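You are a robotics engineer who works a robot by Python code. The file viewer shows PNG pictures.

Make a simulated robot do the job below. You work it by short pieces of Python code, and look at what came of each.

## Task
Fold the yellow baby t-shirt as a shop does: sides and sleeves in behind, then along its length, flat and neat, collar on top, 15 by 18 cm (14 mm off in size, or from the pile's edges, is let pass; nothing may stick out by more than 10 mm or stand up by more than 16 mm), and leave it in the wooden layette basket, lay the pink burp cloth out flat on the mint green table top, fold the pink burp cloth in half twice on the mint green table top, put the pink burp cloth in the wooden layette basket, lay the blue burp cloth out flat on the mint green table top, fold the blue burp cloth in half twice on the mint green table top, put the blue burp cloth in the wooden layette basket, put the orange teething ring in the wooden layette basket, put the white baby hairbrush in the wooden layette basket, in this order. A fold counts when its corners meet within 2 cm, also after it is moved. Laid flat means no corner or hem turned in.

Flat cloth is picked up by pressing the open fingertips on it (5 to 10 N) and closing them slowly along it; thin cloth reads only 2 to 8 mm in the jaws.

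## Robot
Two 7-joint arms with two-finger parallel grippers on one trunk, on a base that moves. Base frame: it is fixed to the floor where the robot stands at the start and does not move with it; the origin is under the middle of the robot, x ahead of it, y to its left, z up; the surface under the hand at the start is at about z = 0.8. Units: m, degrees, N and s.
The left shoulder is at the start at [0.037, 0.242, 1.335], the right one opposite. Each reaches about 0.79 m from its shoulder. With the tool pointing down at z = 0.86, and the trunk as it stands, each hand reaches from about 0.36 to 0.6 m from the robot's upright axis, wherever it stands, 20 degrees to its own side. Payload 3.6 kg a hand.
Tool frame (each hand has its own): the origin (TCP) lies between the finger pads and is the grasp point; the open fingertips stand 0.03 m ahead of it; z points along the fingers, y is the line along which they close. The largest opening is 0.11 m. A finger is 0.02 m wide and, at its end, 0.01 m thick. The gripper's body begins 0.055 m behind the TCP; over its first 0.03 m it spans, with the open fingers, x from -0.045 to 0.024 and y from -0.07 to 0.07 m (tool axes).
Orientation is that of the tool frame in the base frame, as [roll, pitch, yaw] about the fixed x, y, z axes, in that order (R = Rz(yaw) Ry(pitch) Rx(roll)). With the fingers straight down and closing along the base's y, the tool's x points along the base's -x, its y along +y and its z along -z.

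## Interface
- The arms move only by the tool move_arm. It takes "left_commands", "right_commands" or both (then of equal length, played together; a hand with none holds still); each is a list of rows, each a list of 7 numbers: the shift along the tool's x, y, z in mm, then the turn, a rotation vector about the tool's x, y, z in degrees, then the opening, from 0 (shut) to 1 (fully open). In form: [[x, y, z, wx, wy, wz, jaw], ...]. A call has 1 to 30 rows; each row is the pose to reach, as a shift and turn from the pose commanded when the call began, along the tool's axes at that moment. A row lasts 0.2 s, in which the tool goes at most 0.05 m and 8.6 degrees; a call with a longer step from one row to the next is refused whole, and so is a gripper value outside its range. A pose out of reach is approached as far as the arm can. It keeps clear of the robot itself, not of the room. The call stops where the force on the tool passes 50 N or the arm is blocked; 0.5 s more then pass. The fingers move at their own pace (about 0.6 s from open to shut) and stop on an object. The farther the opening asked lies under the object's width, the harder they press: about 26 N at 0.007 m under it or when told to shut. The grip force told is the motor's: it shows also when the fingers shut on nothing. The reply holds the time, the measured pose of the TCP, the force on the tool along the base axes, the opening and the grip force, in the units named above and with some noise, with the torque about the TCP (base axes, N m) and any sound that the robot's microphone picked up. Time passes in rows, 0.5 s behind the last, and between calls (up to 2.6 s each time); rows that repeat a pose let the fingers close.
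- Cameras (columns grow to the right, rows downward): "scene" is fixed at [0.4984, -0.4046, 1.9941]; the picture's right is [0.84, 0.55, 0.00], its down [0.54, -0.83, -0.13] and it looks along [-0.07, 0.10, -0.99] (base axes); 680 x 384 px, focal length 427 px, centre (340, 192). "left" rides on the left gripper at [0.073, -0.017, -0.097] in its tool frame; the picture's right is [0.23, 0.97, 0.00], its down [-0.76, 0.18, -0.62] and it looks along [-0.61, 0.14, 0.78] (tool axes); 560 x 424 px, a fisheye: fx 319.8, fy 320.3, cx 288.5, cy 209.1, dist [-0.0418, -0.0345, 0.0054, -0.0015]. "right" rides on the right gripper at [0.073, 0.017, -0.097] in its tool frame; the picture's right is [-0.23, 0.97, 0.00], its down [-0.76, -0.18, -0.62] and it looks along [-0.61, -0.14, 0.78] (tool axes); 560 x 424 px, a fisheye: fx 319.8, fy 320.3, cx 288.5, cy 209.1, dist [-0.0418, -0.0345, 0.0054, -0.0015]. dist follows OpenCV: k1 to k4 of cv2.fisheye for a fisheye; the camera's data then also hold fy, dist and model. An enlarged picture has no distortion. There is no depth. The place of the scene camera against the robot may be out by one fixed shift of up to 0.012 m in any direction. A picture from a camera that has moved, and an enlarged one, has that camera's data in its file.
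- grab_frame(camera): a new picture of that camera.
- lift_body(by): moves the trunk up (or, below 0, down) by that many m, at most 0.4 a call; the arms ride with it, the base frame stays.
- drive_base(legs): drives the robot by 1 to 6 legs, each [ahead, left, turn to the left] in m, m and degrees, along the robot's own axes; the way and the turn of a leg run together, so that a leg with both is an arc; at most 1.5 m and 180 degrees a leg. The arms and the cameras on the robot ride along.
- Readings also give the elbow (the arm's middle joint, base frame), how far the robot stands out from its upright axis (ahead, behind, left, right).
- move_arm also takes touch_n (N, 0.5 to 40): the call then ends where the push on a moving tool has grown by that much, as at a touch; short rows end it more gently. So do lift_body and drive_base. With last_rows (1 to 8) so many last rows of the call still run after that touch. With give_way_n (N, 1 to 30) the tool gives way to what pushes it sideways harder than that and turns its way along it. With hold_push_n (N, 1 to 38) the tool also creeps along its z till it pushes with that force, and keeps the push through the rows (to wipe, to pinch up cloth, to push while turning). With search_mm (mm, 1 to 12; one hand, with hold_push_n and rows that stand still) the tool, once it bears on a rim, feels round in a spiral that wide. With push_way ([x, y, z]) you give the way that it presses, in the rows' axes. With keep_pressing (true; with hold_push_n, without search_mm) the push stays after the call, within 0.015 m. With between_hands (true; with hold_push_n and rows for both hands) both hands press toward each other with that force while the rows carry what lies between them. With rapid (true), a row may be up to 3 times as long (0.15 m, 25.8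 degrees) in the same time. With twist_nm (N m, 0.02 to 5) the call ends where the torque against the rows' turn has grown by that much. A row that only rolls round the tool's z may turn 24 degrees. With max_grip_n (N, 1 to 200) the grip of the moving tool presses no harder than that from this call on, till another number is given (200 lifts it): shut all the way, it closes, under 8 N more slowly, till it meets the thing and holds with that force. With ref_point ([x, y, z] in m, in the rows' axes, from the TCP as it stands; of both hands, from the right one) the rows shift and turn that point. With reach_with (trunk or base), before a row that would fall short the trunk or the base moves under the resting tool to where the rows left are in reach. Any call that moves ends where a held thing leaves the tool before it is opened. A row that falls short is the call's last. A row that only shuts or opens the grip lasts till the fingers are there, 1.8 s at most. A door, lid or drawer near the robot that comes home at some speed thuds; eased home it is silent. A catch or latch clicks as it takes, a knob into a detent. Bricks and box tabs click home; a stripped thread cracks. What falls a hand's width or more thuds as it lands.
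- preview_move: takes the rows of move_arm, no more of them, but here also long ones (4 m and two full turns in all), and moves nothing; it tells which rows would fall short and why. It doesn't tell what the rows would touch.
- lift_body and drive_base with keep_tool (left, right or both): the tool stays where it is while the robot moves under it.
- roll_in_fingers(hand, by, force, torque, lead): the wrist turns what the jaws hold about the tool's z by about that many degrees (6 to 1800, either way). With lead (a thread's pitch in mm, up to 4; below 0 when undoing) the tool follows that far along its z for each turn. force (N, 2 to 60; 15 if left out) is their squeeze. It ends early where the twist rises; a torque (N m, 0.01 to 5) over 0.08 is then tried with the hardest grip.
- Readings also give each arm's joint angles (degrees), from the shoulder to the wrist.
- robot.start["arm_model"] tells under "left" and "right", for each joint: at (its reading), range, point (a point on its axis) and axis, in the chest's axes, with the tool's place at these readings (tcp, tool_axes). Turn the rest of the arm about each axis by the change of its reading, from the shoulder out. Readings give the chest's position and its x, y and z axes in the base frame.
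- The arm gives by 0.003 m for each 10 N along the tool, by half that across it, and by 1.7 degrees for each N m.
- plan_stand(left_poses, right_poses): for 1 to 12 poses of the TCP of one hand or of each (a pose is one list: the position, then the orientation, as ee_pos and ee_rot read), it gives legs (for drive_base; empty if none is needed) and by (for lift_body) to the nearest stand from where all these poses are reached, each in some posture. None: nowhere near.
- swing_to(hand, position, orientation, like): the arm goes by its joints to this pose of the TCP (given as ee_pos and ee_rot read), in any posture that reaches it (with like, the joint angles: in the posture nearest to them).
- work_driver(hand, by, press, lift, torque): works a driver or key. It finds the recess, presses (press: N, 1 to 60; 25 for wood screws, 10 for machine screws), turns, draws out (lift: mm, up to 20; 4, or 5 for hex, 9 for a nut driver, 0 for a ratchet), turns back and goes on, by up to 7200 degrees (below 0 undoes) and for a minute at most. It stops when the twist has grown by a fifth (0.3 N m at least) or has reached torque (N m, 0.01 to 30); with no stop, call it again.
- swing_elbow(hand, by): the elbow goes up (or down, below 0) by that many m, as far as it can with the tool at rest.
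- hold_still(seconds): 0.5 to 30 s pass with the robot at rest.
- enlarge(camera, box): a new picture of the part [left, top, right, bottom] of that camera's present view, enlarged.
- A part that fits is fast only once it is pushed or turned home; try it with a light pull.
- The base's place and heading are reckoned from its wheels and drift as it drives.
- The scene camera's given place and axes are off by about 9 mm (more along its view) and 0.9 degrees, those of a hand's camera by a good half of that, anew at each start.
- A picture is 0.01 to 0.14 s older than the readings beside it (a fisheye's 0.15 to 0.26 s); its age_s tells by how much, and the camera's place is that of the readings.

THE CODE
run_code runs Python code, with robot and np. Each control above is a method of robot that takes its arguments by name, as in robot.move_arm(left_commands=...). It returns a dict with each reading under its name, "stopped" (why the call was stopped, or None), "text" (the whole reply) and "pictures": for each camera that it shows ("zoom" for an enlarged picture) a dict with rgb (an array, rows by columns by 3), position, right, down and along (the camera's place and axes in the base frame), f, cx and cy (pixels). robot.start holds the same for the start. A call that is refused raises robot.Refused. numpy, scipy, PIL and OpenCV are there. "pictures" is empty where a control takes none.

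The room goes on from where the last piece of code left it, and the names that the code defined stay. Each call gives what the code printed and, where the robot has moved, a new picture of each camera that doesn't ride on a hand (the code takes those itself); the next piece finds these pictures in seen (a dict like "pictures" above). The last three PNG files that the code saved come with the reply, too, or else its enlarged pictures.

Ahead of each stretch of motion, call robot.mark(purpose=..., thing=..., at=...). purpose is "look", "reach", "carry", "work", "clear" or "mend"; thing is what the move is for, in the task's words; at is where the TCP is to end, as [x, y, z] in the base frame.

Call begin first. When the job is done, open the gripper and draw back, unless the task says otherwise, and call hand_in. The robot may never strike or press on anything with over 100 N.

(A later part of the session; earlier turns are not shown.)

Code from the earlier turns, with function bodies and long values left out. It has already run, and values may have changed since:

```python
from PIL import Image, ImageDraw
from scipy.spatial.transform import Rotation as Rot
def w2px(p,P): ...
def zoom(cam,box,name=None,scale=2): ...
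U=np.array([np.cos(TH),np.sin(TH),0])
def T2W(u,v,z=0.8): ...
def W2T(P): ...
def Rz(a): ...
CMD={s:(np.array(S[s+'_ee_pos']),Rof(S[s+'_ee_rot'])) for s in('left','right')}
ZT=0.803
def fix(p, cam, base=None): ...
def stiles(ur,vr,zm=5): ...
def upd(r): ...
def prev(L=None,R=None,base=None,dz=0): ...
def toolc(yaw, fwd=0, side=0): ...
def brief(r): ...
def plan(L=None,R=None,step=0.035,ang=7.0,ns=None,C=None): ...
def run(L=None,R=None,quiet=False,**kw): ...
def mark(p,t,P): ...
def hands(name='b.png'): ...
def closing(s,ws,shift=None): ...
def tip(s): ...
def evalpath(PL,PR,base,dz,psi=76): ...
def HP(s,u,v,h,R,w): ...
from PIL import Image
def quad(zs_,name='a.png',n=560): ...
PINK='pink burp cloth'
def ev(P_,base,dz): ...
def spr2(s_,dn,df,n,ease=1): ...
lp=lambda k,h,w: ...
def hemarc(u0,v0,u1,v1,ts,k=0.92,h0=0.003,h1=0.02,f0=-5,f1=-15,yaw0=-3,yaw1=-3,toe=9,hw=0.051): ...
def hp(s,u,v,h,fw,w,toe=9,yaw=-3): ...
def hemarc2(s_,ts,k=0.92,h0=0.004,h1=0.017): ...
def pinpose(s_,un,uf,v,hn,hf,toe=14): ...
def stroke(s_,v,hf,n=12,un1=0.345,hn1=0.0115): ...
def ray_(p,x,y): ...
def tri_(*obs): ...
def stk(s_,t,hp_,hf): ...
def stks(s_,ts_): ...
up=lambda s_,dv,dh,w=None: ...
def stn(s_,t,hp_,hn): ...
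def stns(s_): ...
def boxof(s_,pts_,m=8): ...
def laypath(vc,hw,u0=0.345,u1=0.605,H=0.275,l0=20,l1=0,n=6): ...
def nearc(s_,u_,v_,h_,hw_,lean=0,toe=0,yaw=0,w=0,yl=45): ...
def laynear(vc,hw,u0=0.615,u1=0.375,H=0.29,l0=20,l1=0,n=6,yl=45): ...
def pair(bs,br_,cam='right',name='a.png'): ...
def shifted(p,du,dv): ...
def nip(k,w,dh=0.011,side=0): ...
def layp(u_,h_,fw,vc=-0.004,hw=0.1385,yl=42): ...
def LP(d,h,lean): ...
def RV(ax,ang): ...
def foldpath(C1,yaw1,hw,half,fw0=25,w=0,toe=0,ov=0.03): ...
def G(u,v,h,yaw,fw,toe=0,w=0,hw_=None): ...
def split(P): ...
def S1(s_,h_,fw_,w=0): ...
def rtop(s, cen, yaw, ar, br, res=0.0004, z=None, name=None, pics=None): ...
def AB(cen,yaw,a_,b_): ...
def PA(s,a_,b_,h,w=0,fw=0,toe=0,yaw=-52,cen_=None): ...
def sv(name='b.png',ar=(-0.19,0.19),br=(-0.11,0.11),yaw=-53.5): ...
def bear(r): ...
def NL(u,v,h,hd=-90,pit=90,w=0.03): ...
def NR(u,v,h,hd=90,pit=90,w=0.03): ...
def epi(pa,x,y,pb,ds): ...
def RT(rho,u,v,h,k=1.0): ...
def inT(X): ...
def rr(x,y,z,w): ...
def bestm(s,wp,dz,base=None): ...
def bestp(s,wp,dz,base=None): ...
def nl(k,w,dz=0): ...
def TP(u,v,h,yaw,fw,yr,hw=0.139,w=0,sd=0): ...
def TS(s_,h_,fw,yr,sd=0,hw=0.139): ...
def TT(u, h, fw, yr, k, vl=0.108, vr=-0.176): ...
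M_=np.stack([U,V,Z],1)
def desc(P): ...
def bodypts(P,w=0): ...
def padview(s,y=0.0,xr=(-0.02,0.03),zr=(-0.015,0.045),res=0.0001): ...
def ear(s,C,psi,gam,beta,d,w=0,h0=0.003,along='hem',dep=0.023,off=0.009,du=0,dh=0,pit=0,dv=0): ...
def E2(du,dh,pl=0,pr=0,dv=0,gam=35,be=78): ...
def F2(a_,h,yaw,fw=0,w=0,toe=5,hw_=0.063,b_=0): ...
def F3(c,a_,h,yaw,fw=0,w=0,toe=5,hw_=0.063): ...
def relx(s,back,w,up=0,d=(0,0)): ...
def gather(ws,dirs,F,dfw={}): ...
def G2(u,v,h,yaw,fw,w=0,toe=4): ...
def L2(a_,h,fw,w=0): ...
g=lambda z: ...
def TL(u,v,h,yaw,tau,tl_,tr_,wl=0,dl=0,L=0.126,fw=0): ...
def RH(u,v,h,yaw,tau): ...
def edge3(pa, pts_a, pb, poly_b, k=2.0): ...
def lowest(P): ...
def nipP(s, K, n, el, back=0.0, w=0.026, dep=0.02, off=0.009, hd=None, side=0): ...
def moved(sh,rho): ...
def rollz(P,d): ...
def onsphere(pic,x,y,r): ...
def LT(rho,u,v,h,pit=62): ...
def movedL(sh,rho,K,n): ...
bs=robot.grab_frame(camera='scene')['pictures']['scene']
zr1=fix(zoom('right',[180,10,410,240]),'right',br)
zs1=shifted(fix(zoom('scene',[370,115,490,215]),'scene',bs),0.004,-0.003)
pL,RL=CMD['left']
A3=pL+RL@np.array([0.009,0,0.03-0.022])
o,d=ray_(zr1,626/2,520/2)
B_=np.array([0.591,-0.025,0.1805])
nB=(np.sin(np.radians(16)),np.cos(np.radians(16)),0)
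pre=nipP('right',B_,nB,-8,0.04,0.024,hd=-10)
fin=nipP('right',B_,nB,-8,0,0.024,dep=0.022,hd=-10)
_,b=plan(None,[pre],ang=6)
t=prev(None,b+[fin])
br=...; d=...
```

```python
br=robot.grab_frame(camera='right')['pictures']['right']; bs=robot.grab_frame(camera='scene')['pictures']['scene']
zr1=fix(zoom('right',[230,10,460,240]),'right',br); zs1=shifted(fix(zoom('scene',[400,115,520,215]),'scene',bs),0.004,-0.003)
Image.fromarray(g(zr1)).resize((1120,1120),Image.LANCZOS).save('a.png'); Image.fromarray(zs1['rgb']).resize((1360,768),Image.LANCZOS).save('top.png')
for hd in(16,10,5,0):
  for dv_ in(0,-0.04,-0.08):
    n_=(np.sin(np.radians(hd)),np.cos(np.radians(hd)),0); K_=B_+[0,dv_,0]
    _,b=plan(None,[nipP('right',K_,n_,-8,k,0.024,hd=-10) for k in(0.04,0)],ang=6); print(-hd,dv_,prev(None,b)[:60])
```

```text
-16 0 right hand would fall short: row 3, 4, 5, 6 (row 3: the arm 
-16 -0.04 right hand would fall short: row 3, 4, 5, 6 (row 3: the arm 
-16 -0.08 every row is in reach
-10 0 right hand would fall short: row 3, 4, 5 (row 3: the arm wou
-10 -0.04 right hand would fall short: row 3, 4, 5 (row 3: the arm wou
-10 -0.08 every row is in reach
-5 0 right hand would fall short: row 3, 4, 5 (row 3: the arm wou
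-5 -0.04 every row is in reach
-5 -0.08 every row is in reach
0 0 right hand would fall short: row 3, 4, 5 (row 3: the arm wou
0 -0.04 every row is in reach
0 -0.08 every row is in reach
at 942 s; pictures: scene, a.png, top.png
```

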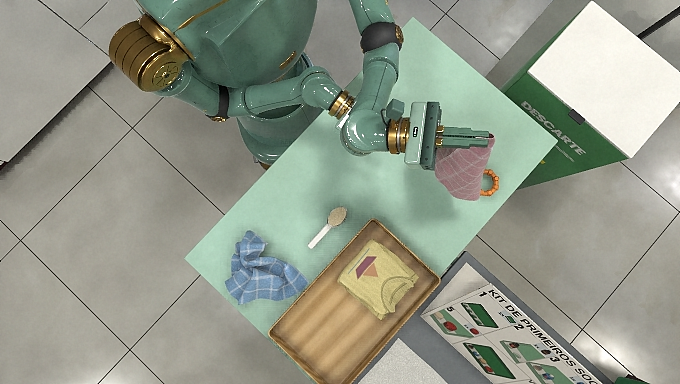

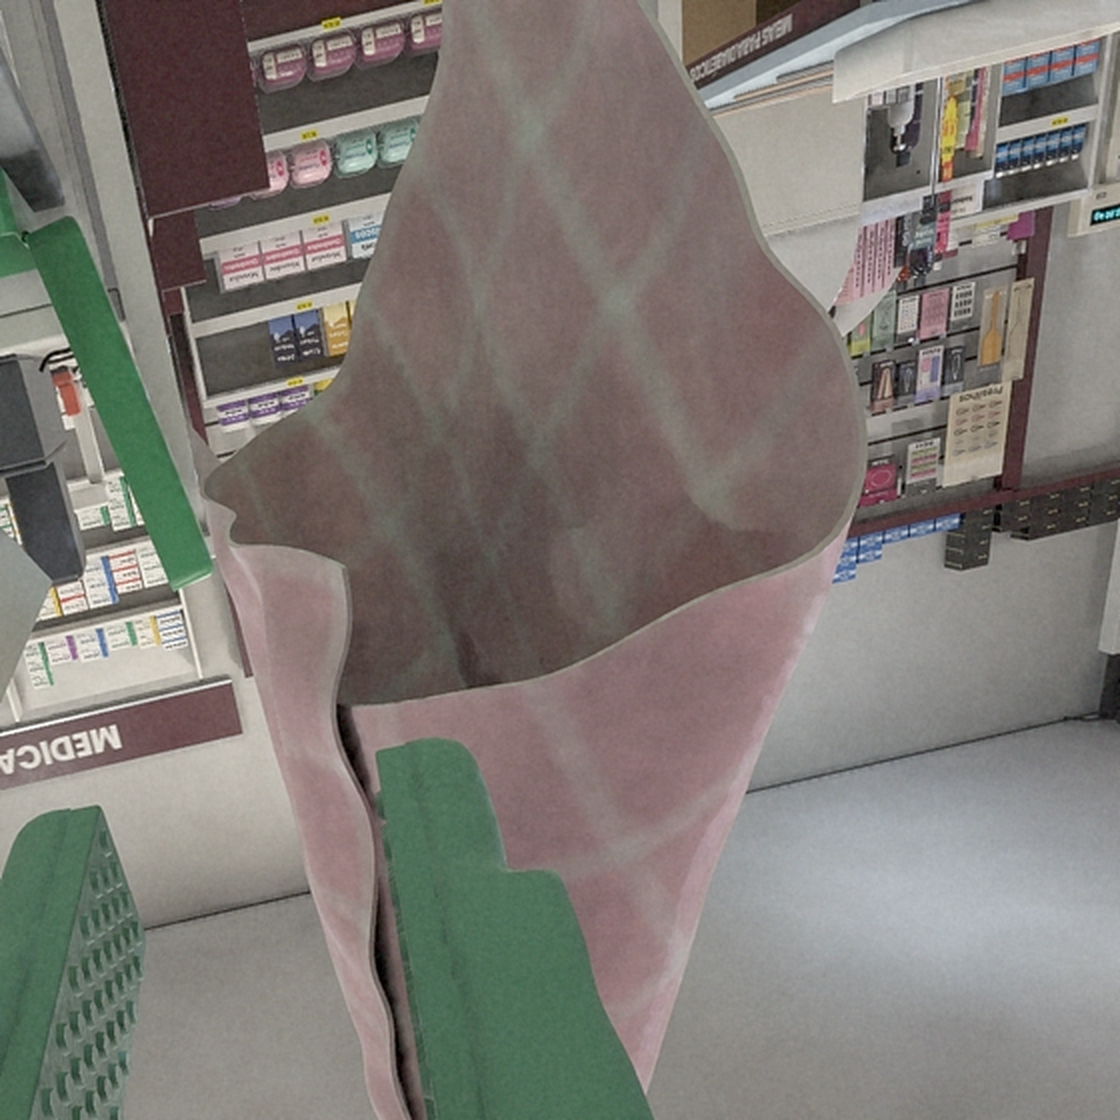

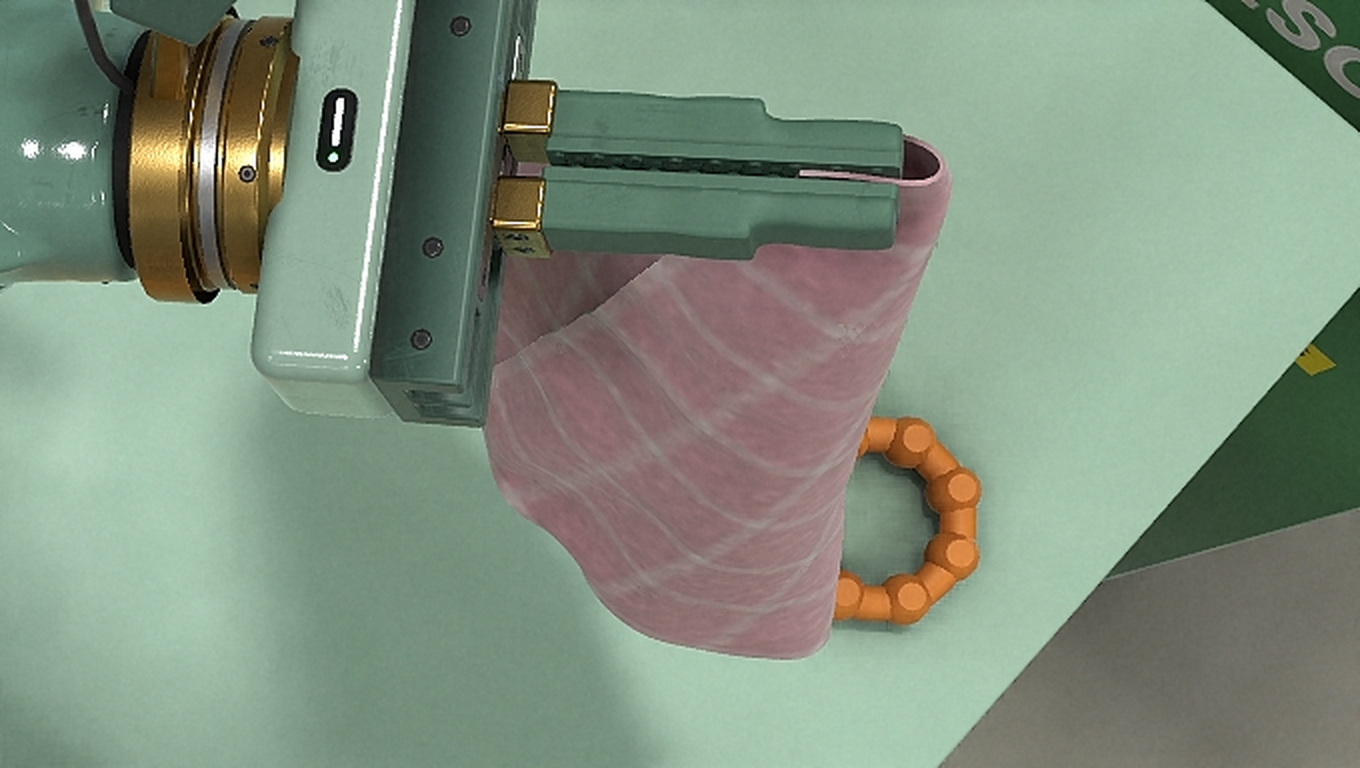

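```python
o,d=ray_(zr1,346/2,567/2); k=(0.592-W2T(o)[0])/(d@U); B_=W2T(o+d*k)-[0,0,ZT]; print(B_)
sh=np.array([-0.012,-0.06,0]); B_=B_+sh; nB=(np.sin(np.radians(9)),np.cos(np.radians(9)),0)
pL,RL=CMD['left']; Pl=(pL+M_@sh,RL,0)
pre=nipP('right',B_,nB,-8,0.045,0.024,hd=-10); fin=nipP('right',B_,nB,-8,0,0.024,dep=0.022,hd=-10)
a,b=plan([Pl],[pre],ns=[7]); t=prev(a+[Pl],b+[fin]); print(t,evalpath(a,b,None,0))
if t.startswith('every'): mark('mend',PINK,fin[0]); run(a,b)
```

```text
[ 0.592  -0.0254  0.1807]
every row is in reach (11, np.float64(0.053), 67, np.float64(0.051))
t 943.8 stopped: None
 left: tip uvh [ 0.6183 -0.0806  0.4803] F [-0.2, 0.6, -1.2] w 0.0019 g 26.5 q [  70  -21  -52   66  -34 -112  -83] elbow [0.33 0.04 1.1 ]
 right: tip uvh [ 0.5558 -0.0817  0.1935] F [-3.6, 0.6, 1.1] w 0.0239 g 0.0 q [ 21  -8 -45 102 -39 -77  76] elbow [ 0.16 -0.25  0.92]
 base [-0.    -0.065] -0.6 chest z 1.2148
  ["left joints allow a turn about the tool's z of: [150.0, -20.0]", "right joints allow a turn about the tool's z of: [0.0, -270.0]"]
at 944 s; pictures: scene
```

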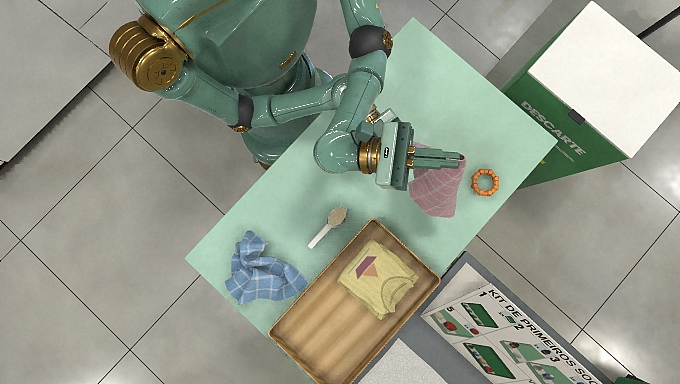

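```python
br=robot.grab_frame(camera='right')['pictures']['right']
zr3=fix(zoom('right',[228,70,348,190]),'right',br); im=Image.fromarray(g(zr3)).resize((1120,1120),Image.LANCZOS); d=ImageDraw.Draw(im)
for du_ in(-0.01,0,0.01):
    q=w2px(zr3,T2W(B_[0]+du_,B_[1]+du_*0.14,ZT+B_[2]+du_*0.18)[None])[0]*2; d.ellipse([q[0]-5,q[1]-5,q[0]+5,q[1]+5],outline=(255,255,0)); print(q)
im.save('a.png'); zoom('scene',[390,140,480,220],'b.png',1.5)
```

```text
[450.9029 571.6665]
[522.2878 542.4843]
[585.9292 516.4676]
at 946 s; pictures: a.png, b.png
```

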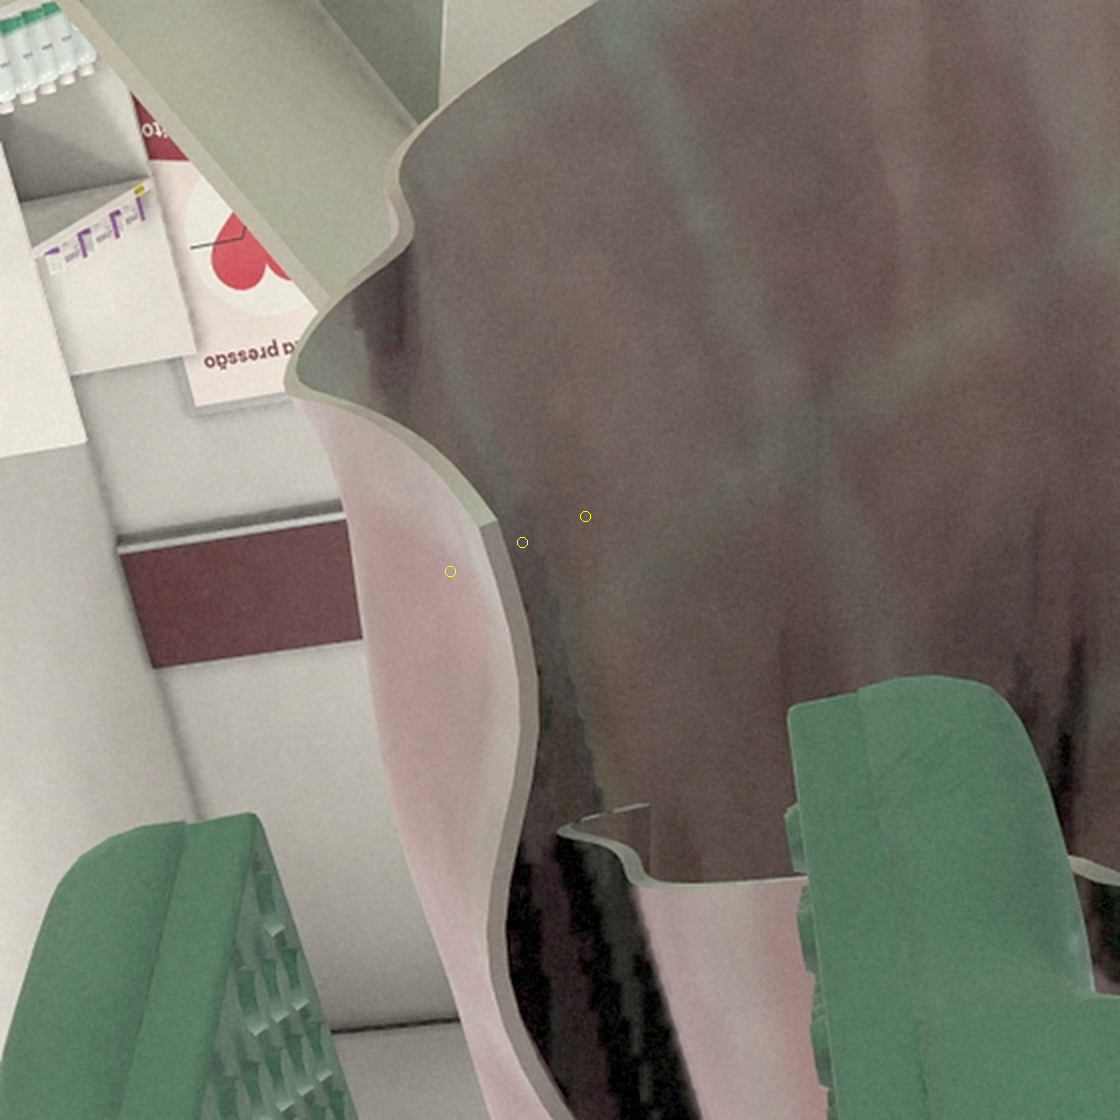

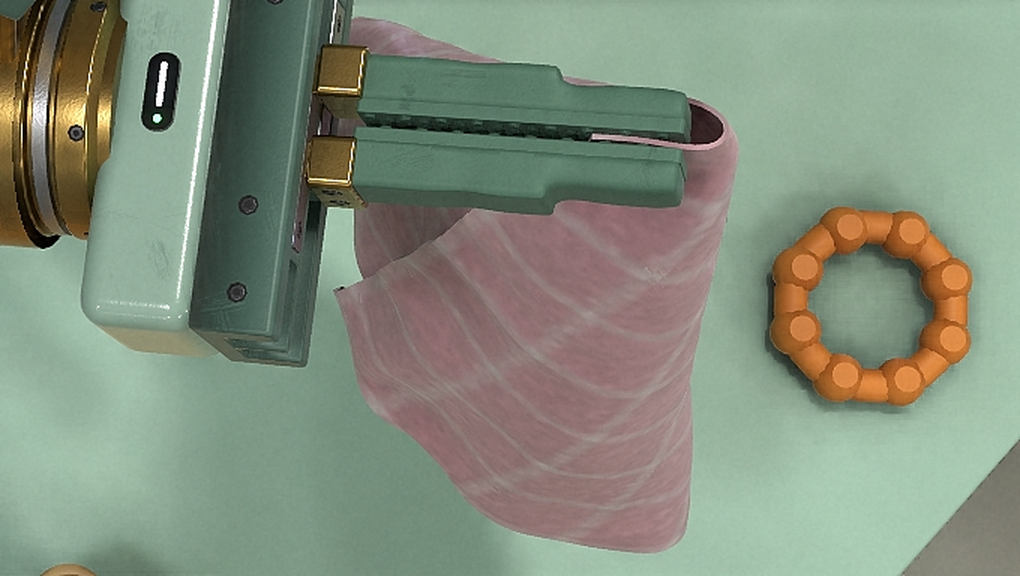

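```python
bs=robot.grab_frame(camera='scene')['pictures']['scene']; zs2=shifted(fix(zoom('scene',[390,140,480,220]),'scene',bs),0.003,-0.003)
B2,e=tri_((zr3,487/2,522/2),(zs2,335/1.5,290/1.5)); print(B2,e,B_)
B3=(B2+B_)/2; o,d=ray_(zr3,487/2,522/2); k=(B3[0]-W2T(o)[0])/(d@U); B3=W2T(o+d*k)-[0,0,ZT]; print(B3)
fin=nipP('right',B3+[0,-0.003,0],nB,-8,0,0.024,dep=0.021,hd=-10)
_,b=plan(None,[fin],ns=[3]); t=prev(None,b); print(t)
if t.startswith('every') and e<0.004:
    run(None,b,quiet=True); z0=zoom('right',[198,60,378,240])
    run(None,closing('right',[0.010,0,0])); z1=zoom('right',[198,60,378,240]); z0['rgb']=g(z0); z1['rgb']=g(z1); quad([z0,z1],'a.png',650)
```

```text
[ 0.5816 -0.0913  0.1791] 0.0036 [ 0.58   -0.0854  0.1807]
[ 0.5808 -0.0874  0.1795]
every row is in reach
t 953.0 stopped: None
 left: tip uvh [ 0.6184 -0.0804  0.4802] F [0.0, 0.4, -1.3] w 0.0019 g 25.7 q [  70  -21  -52   66  -34 -112  -83] elbow [0.33 0.04 1.1 ]
 right: tip uvh [ 0.6034 -0.0938  0.185 ] F [-3.5, 0.7, 1.0] w 0.0022 g 6.6 q [ 27  -8 -41  94 -38 -72  77] elbow [ 0.19 -0.25  0.93]
 base [-0.    -0.065] -0.6 chest z 1.2148
  ["right joints allow a turn about the tool's z of: [10.0, -340.0]"]
at 953 s; pictures: scene, a.png
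```

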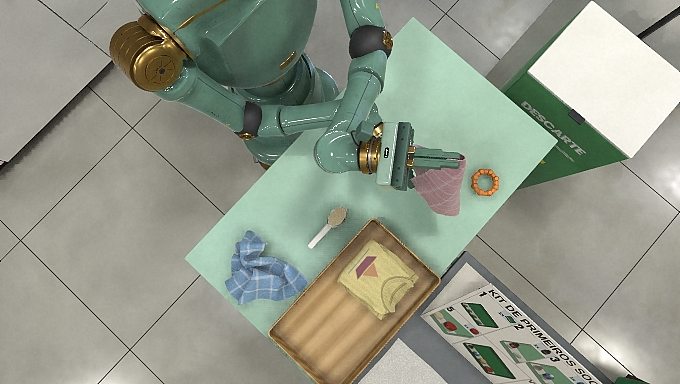

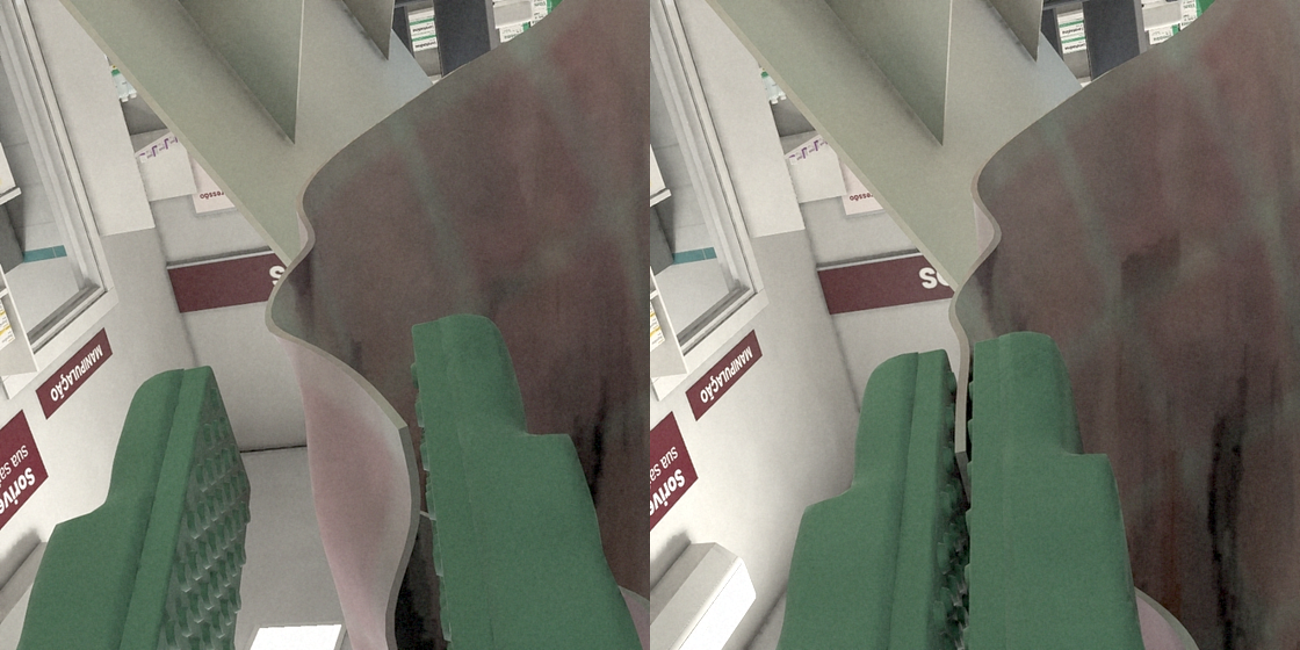

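```python
def PR(A,B,phi,fw,yaw=0,yl=0,fl=0):
    Q=Rz(yaw)@Rot.from_rotvec(U*np.radians(phi)).as_matrix()
    return [HP('left',*A,Rz(yl)@Q@toolc(-90,fw+fl,0),0),HP('right',*B,Q@toolc(90,fw,0),0)]
PSI_=12; e1=np.array([np.cos(np.radians(PSI_)),np.sin(np.radians(PSI_))]); e2=np.array([-e1[1],e1[0]]); far=np.array([0.547,0.011])
def TS(s_,h_,fw,hw=0.143,w=0,dl=0,dr=0):
    c=far+e1*s_; return [HP('left',*(c+e2*hw+e1*dl),h_,Rz(PSI_)@toolc(-90,fw,0),w),HP('right',*(c-e2*hw+e1*dr),h_,Rz(PSI_)@toolc(90,fw,0),w)]
P=[PR((0.615,-0.005,0.48),(0.61,-0.135,0.24),62,82,2,14,14),PR((0.61,0.085,0.465),(0.62,-0.145,0.32),33,66,6,4,4),PR((0.595,0.15,0.39),(0.635,-0.125,0.35),8,42,10),TS(0.068,0.345,28,0.141)]
a,b=plan(*split(P),ang=6.5,step=0.025); t=prev(a,b); print(len(a),t,evalpath(a,b,None,0))
print([round(float(np.linalg.norm(x[0]+0.03*x[1][:,2]-y[0]-0.03*y[1][:,2])),3) for x,y in zip(a,b)], np.linalg.norm(tip('left')-tip('right')))
for s in('left','right'):
    R0_=CMD[s][1]; print(s,max(np.degrees(np.linalg.norm(Rot.from_matrix(R0_.T@x[1]).as_rotvec())) for x in (a if s=='left' else b)))
```

```text
22 every row is in reach (15, np.float64(0.065), 70, np.float64(0.145))
[0.289, 0.282, 0.278, 0.274, 0.272, 0.271, 0.272, 0.267, 0.264, 0.263, 0.264, 0.267, 0.271, 0.269, 0.269, 0.27, 0.272, 0.276, 0.281, 0.28, 0.281, 0.282] 0.2958762422189744
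left 109.73269143755542
right 114.00094382121412
at 953 s; pictures: scene
```

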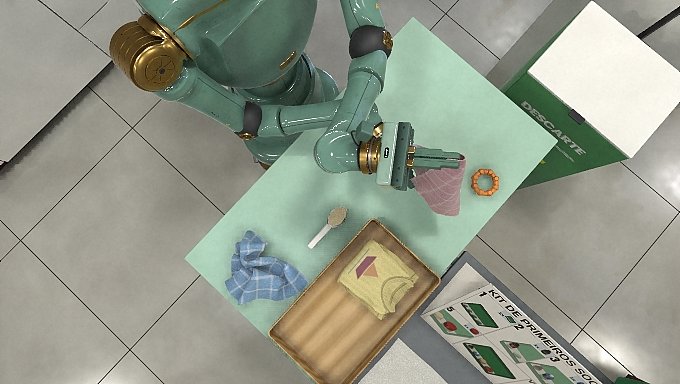

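```python
P[-1]=TS(0.068,0.345,28,0.145); a,b=plan(*split(P),ang=6.5,step=0.025)
mark('carry',PINK,a[-1][0]); run(a,b); P_=hands('b.png'); zoom('scene',[370,50,560,230],'a.png',1.5)
```

```text
t 959.6 stopped: None
 left: tip uvh [0.5828 0.1666 0.3407] F [-0.1, -0.3, -0.3] w 0.0019 g 26.3 q [ 105   43  -78  100  112 -118   16] elbow [0.31 0.37 1.25]
 right: tip uvh [ 0.6425 -0.1174  0.3415] F [-2.4, 0.5, 1.1] w 0.0022 g 6.6 q [  96   11  -62   71   98 -117  -12] elbow [ 0.37 -0.34  1.22]
 base [-0.    -0.065] -0.6 chest z 1.2155
  ["left joints allow a turn about the tool's z of: [200.0, -160.0]", "right joints allow a turn about the tool's z of: [190.0, -160.0]"]
at 960 s; pictures: scene, b.png, a.png
```

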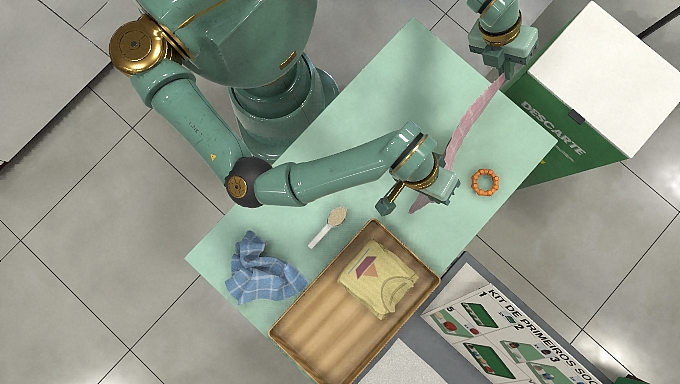

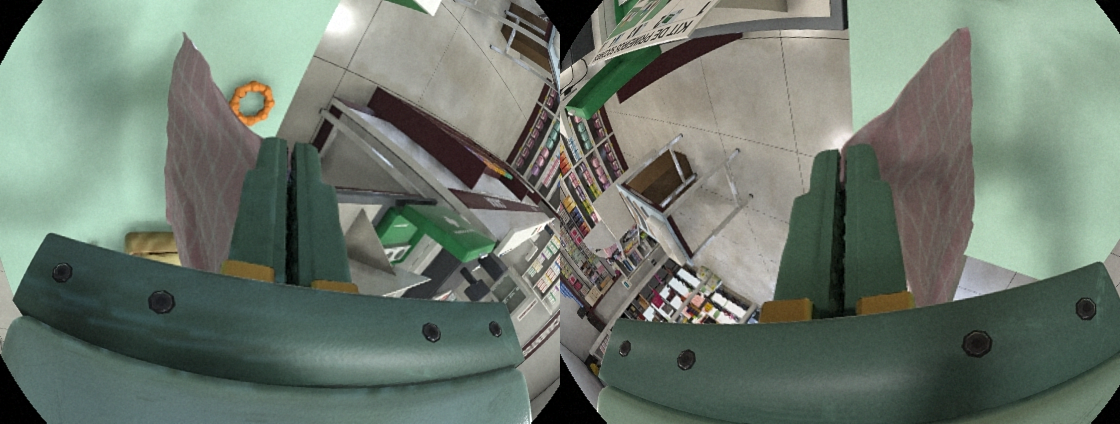

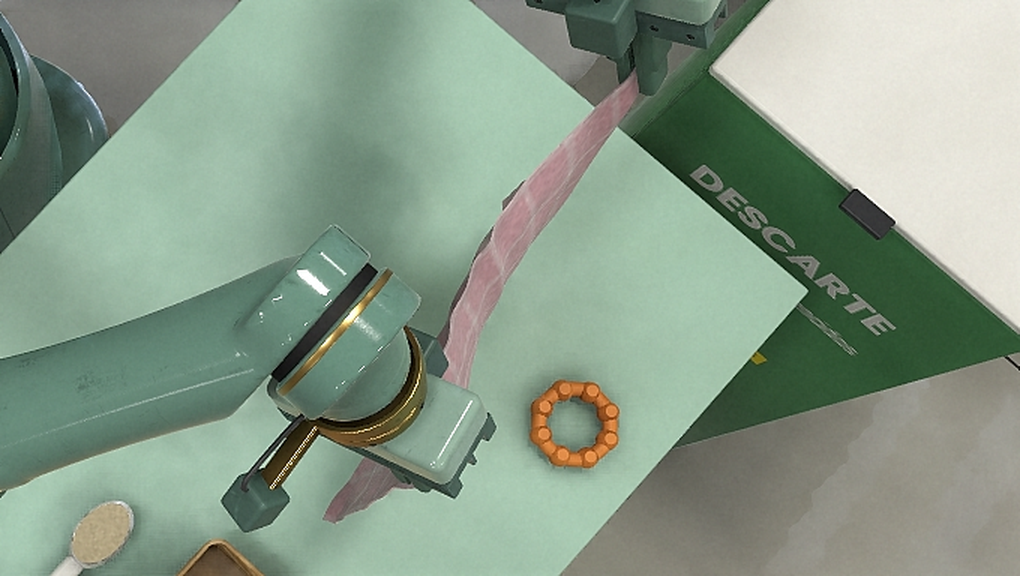

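```python
P=[TS(0.07,0.32,28,0.1455),TS(0.045,0.303,27,0.1455),TS(0.01,0.288,25,0.1455),TS(-0.03,0.263,22,0.1455),TS(-0.09,0.206,16,0.1455),TS(-0.14,0.155,10,0.1455)]
a,b=plan(*split(P),ns=[2,3,3,3,4,4]); t=prev(a,b); print(t,evalpath(a,b,None,0))
if t.startswith('every'):
    mark('work',PINK,a[-1][0]); run(a,b); P_=hands('b.png')
    A_=rtop('left',tuple(far),PSI_,(-0.16,0.04),(0.09,0.20),0.0003,z=ZT-0.003); B_=rtop('right',tuple(far),PSI_,(-0.16,0.04),(-0.20,-0.09),0.0003,z=ZT-0.002)
    Image.fromarray(np.hstack([A_,B_])).save('a.png')
    Image.fromarray(rtop('scene',(far[0]-0.009,far[1]+0.003),PSI_,(-0.19,0.04),(-0.2,0.2),0.0004,pics=stiles((0.33,0.64),(-0.22,0.22),5))).save('top.png')
```

```text
every row is in reach (9, np.float64(0.167), 71, np.float64(0.139))
t 965.4 stopped: None
 left: tip uvh [0.3792 0.1257 0.1501] F [0.0, -0.3, -0.2] w 0.0019 g 26.0 q [  89   52  -91  135  107 -109   41] elbow [0.28 0.4  1.18]
 right: tip uvh [ 0.4416 -0.1601  0.1508] F [-1.3, 0.5, 1.0] w 0.0022 g 6.1 q [  79   31  -77  116  108 -119   19] elbow [ 0.33 -0.44  1.13]
 base [-0.    -0.065] -0.6 chest z 1.214
  ["left joints allow a turn about the tool's z of: [220.0, -130.0]", "right joints allow a turn about the tool's z of: [160.0, -210.0]"]
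at 966 s; pictures: scene, b.png, a.png, top.png
```

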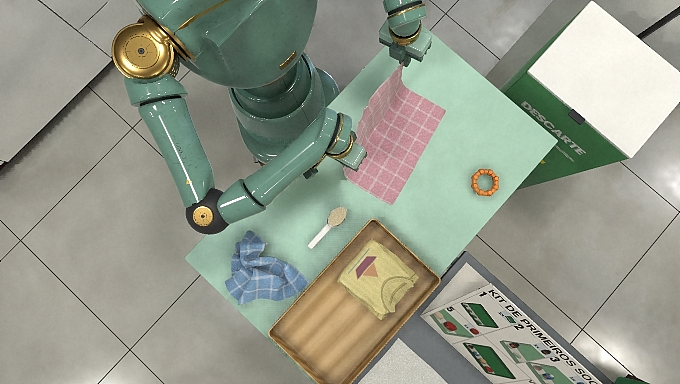

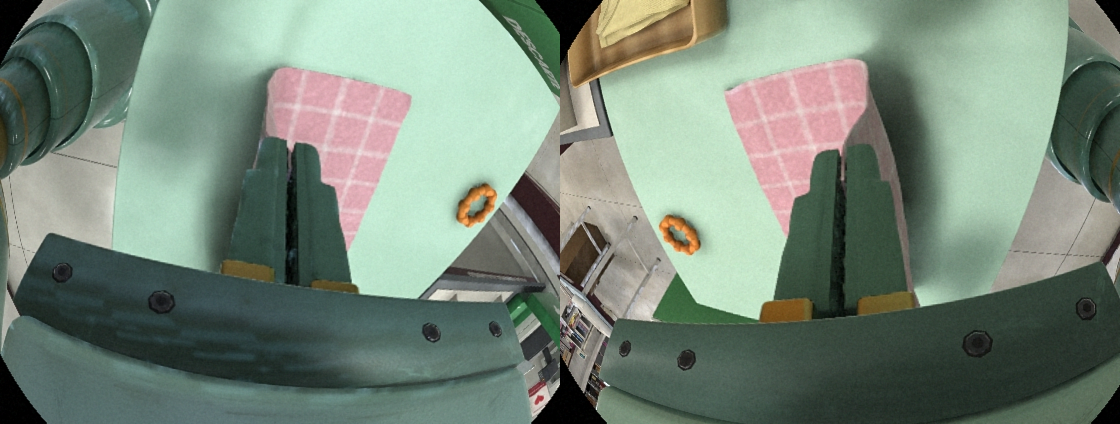

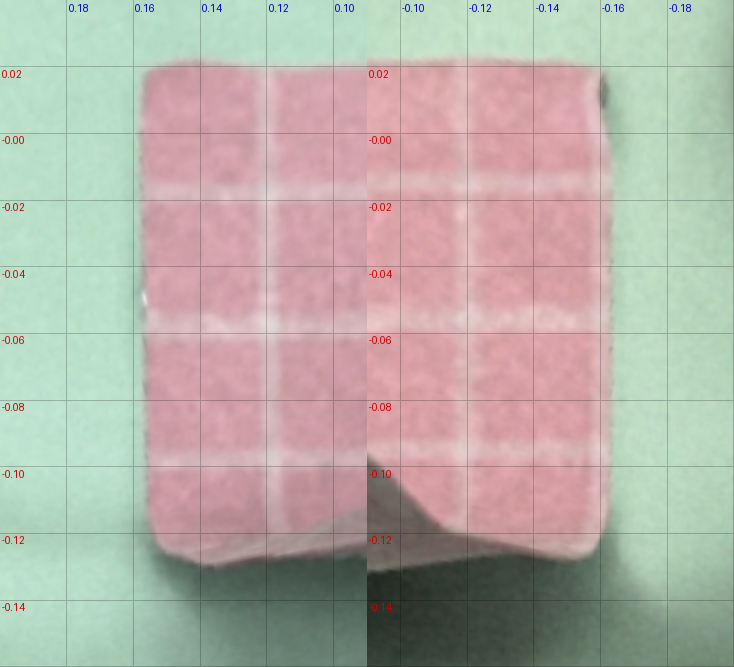

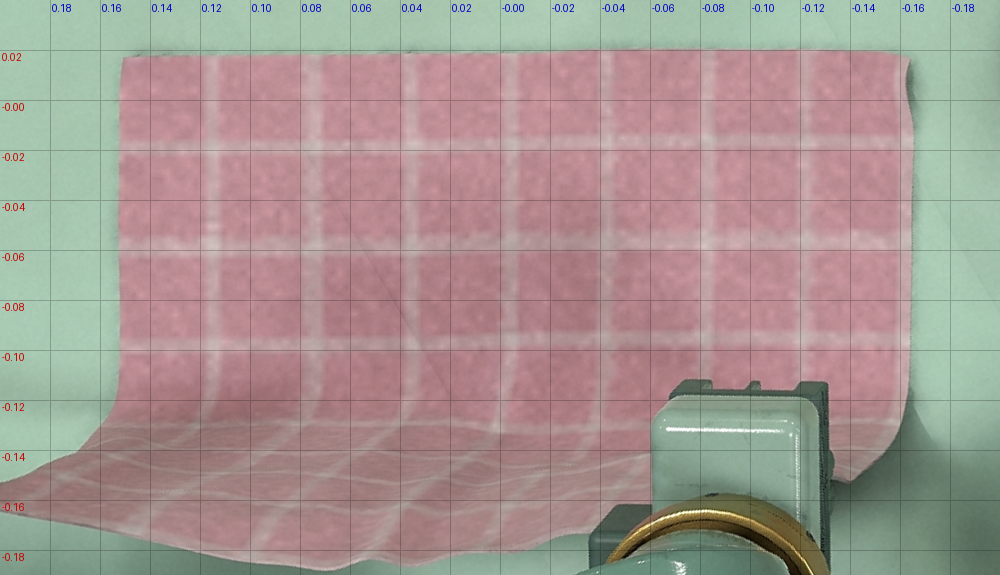

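```python
far=far+e1*0.020-e2*0.002; m_=-0.156
P=[TS(m_+0.002,0.122,3,0.146,dl=-0.001,dr=0.001),TS(m_+0.035,0.099,-3,0.146,dl=-0.001,dr=0.001),TS(m_+0.073,0.07,-9,0.1465,dl=-0.001,dr=0.001),TS(m_+0.104,0.04,-13,0.147,dl=-0.001,dr=0.001),TS(m_+0.119,0.022,-15,0.147,dl=-0.001,dr=0.001),TS(m_+0.126,0.012,-15,0.147,dl=-0.001,dr=0.001)]
a,b=plan(*split(P),ns=[2,2,3,3,2,1]); t=prev(a,b); print(t,evalpath(a,b,None,0))
def foldview():
    A_=rtop('left',tuple(far),PSI_,(-0.18,0.02),(0.09,0.18),0.00025,z=ZT-0.002); B_=rtop('right',tuple(far),PSI_,(-0.18,0.02),(-0.18,-0.09),0.00025,z=ZT-0.001)
    Image.fromarray(np.hstack([A_,B_])).save('a.png')
    Image.fromarray(rtop('scene',(far[0]-0.009,far[1]+0.003),PSI_,(-0.19,0.03),(-0.19,0.19),0.0003,pics=stiles((far[0]-0.22,far[0]+0.06),(far[1]-0.22,far[1]+0.2),6))).save('top.png')
if t.startswith('every'):
    mark('work',PINK,a[-1][0]); run(a,b); P_=hands('b.png'); foldview()
```

```text
right hand would fall short: row 12, 13 (row 12: the arm is stretched; short by 0.006 m and 1.0 degrees; the last pose is in reach with the trunk moved by -0.15 m; with reach_with the robot looks for a place from which the rows are in reach) (-99, 0, 0, 0)
at 966 s; pictures: scene
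```

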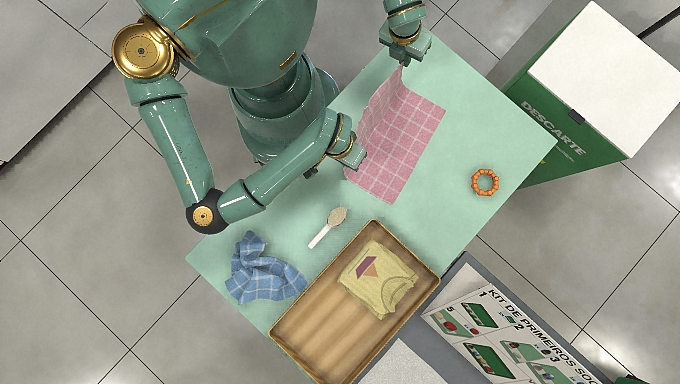

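```python
print(ev(P,None,-0.07))
mark('work',PINK,P[-1][0][0]); r=upd(robot.lift_body(by=-0.07,keep_tool='both')); brief(r)
a,b=plan(*split(P),ns=[2,2,3,3,2,1]); t=prev(a,b); print(t,evalpath(a,b,None,0))
if t.startswith('every'):
    run(a,b); P_=hands('b.png'); foldview()
```

```text
(11.0, 0.168, 40.0, 0.144)
t 967.8 stopped: None
 left: tip uvh [0.3794 0.1265 0.1503] F [-0.1, 0.0, 0.0] w 0.0019 g 26.4 q [ 104   53  -86  140  124 -116   48] elbow [0.3  0.4  1.16]
 right: tip uvh [ 0.4419 -0.1598  0.1518] F [-1.6, 0.7, 0.9] w 0.0022 g 6.2 q [  94   31  -76  121  123 -124   28] elbow [ 0.36 -0.45  1.11]
 base [-0.    -0.065] -0.6 chest z 1.1458
every row is in reach (7, np.float64(0.168), 42, np.float64(0.132))
t 971.1 stopped: None
 left: tip uvh [0.5068 0.1502 0.0073] F [-0.2, 0.2, 0.1] w 0.0019 g 25.6 q [  83   39  -84   84  125 -111    3] elbow [0.34 0.35 1.06]
 right: tip uvh [ 0.5687 -0.1357  0.008 ] F [-1.0, -0.3, 0.1] w 0.0022 g 6.1 q [  82    1  -73   43  116 -125  -18] elbow [ 0.39 -0.29  1.05]
 base [-0.    -0.065] -0.6 chest z 1.1449
  ["left joints allow a turn about the tool's z of: [200.0, -200.0]", "right joints allow a turn about the tool's z of: [200.0, -160.0]"]
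at 971 s; pictures: scene, b.png, a.png, top.png
```

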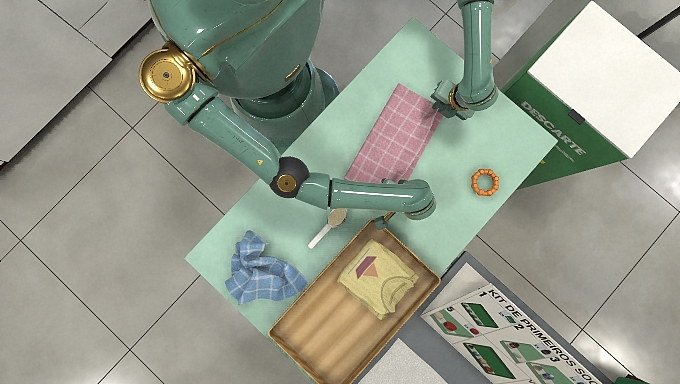

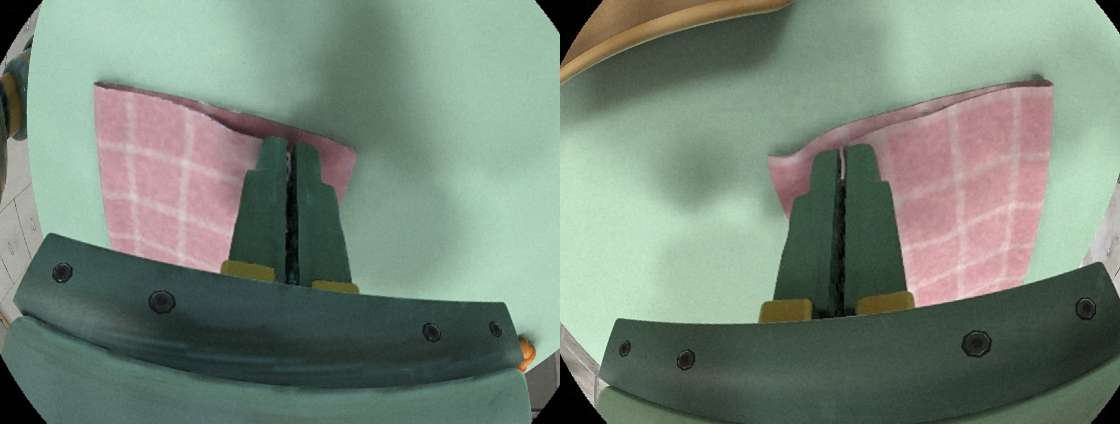

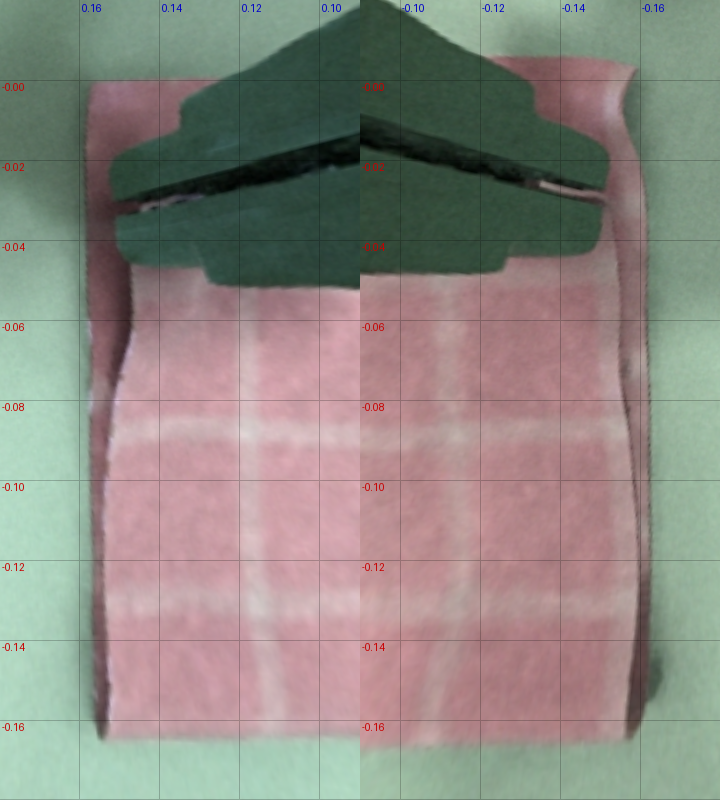

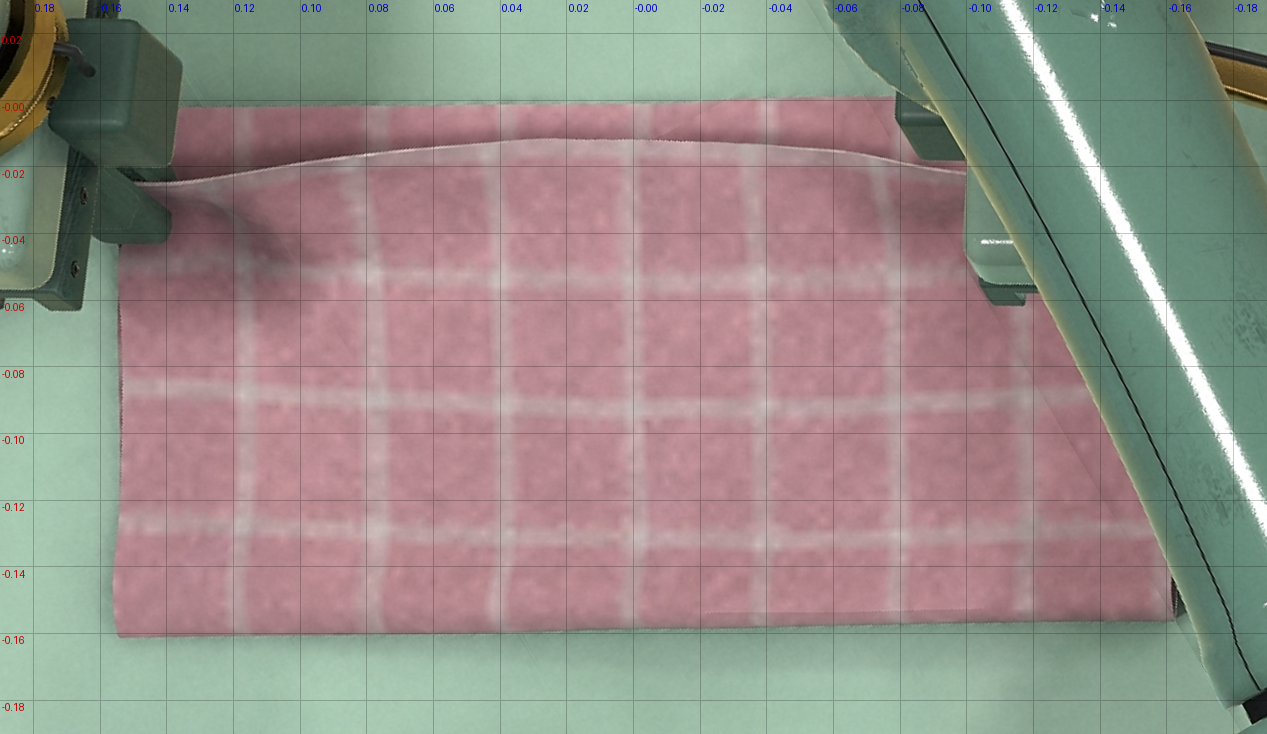

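```python
F_=TS(m_+0.126,0.011,-15,0.1495,dl=0.003,dr=0.010)
a,b=plan([F_[0]],[F_[1]],ns=[2]); t=prev(a,b); print(t)
if t.startswith('every'):
    run(a,b); foldview()
```

```text
every row is in reach
t 971.9 stopped: None
 left: tip uvh [0.5097 0.1537 0.0064] F [-0.4, 0.1, 0.3] w 0.0019 g 26.0 q [  83   38  -84   83  125 -112    3] elbow [0.34 0.35 1.06]
 right: tip uvh [ 0.5783 -0.1374  0.0066] F [-0.9, -0.1, 0.0] w 0.0022 g 6.5 q [  83   -2  -73   36  115 -124  -23] elbow [ 0.39 -0.27  1.06]
 base [-0.    -0.065] -0.6 chest z 1.1449
  ["left joints allow a turn about the tool's z of: [200.0, -200.0]", "right joints allow a turn about the tool's z of: [200.0, -150.0]"]
at 972 s; pictures: scene, a.png, top.png
```

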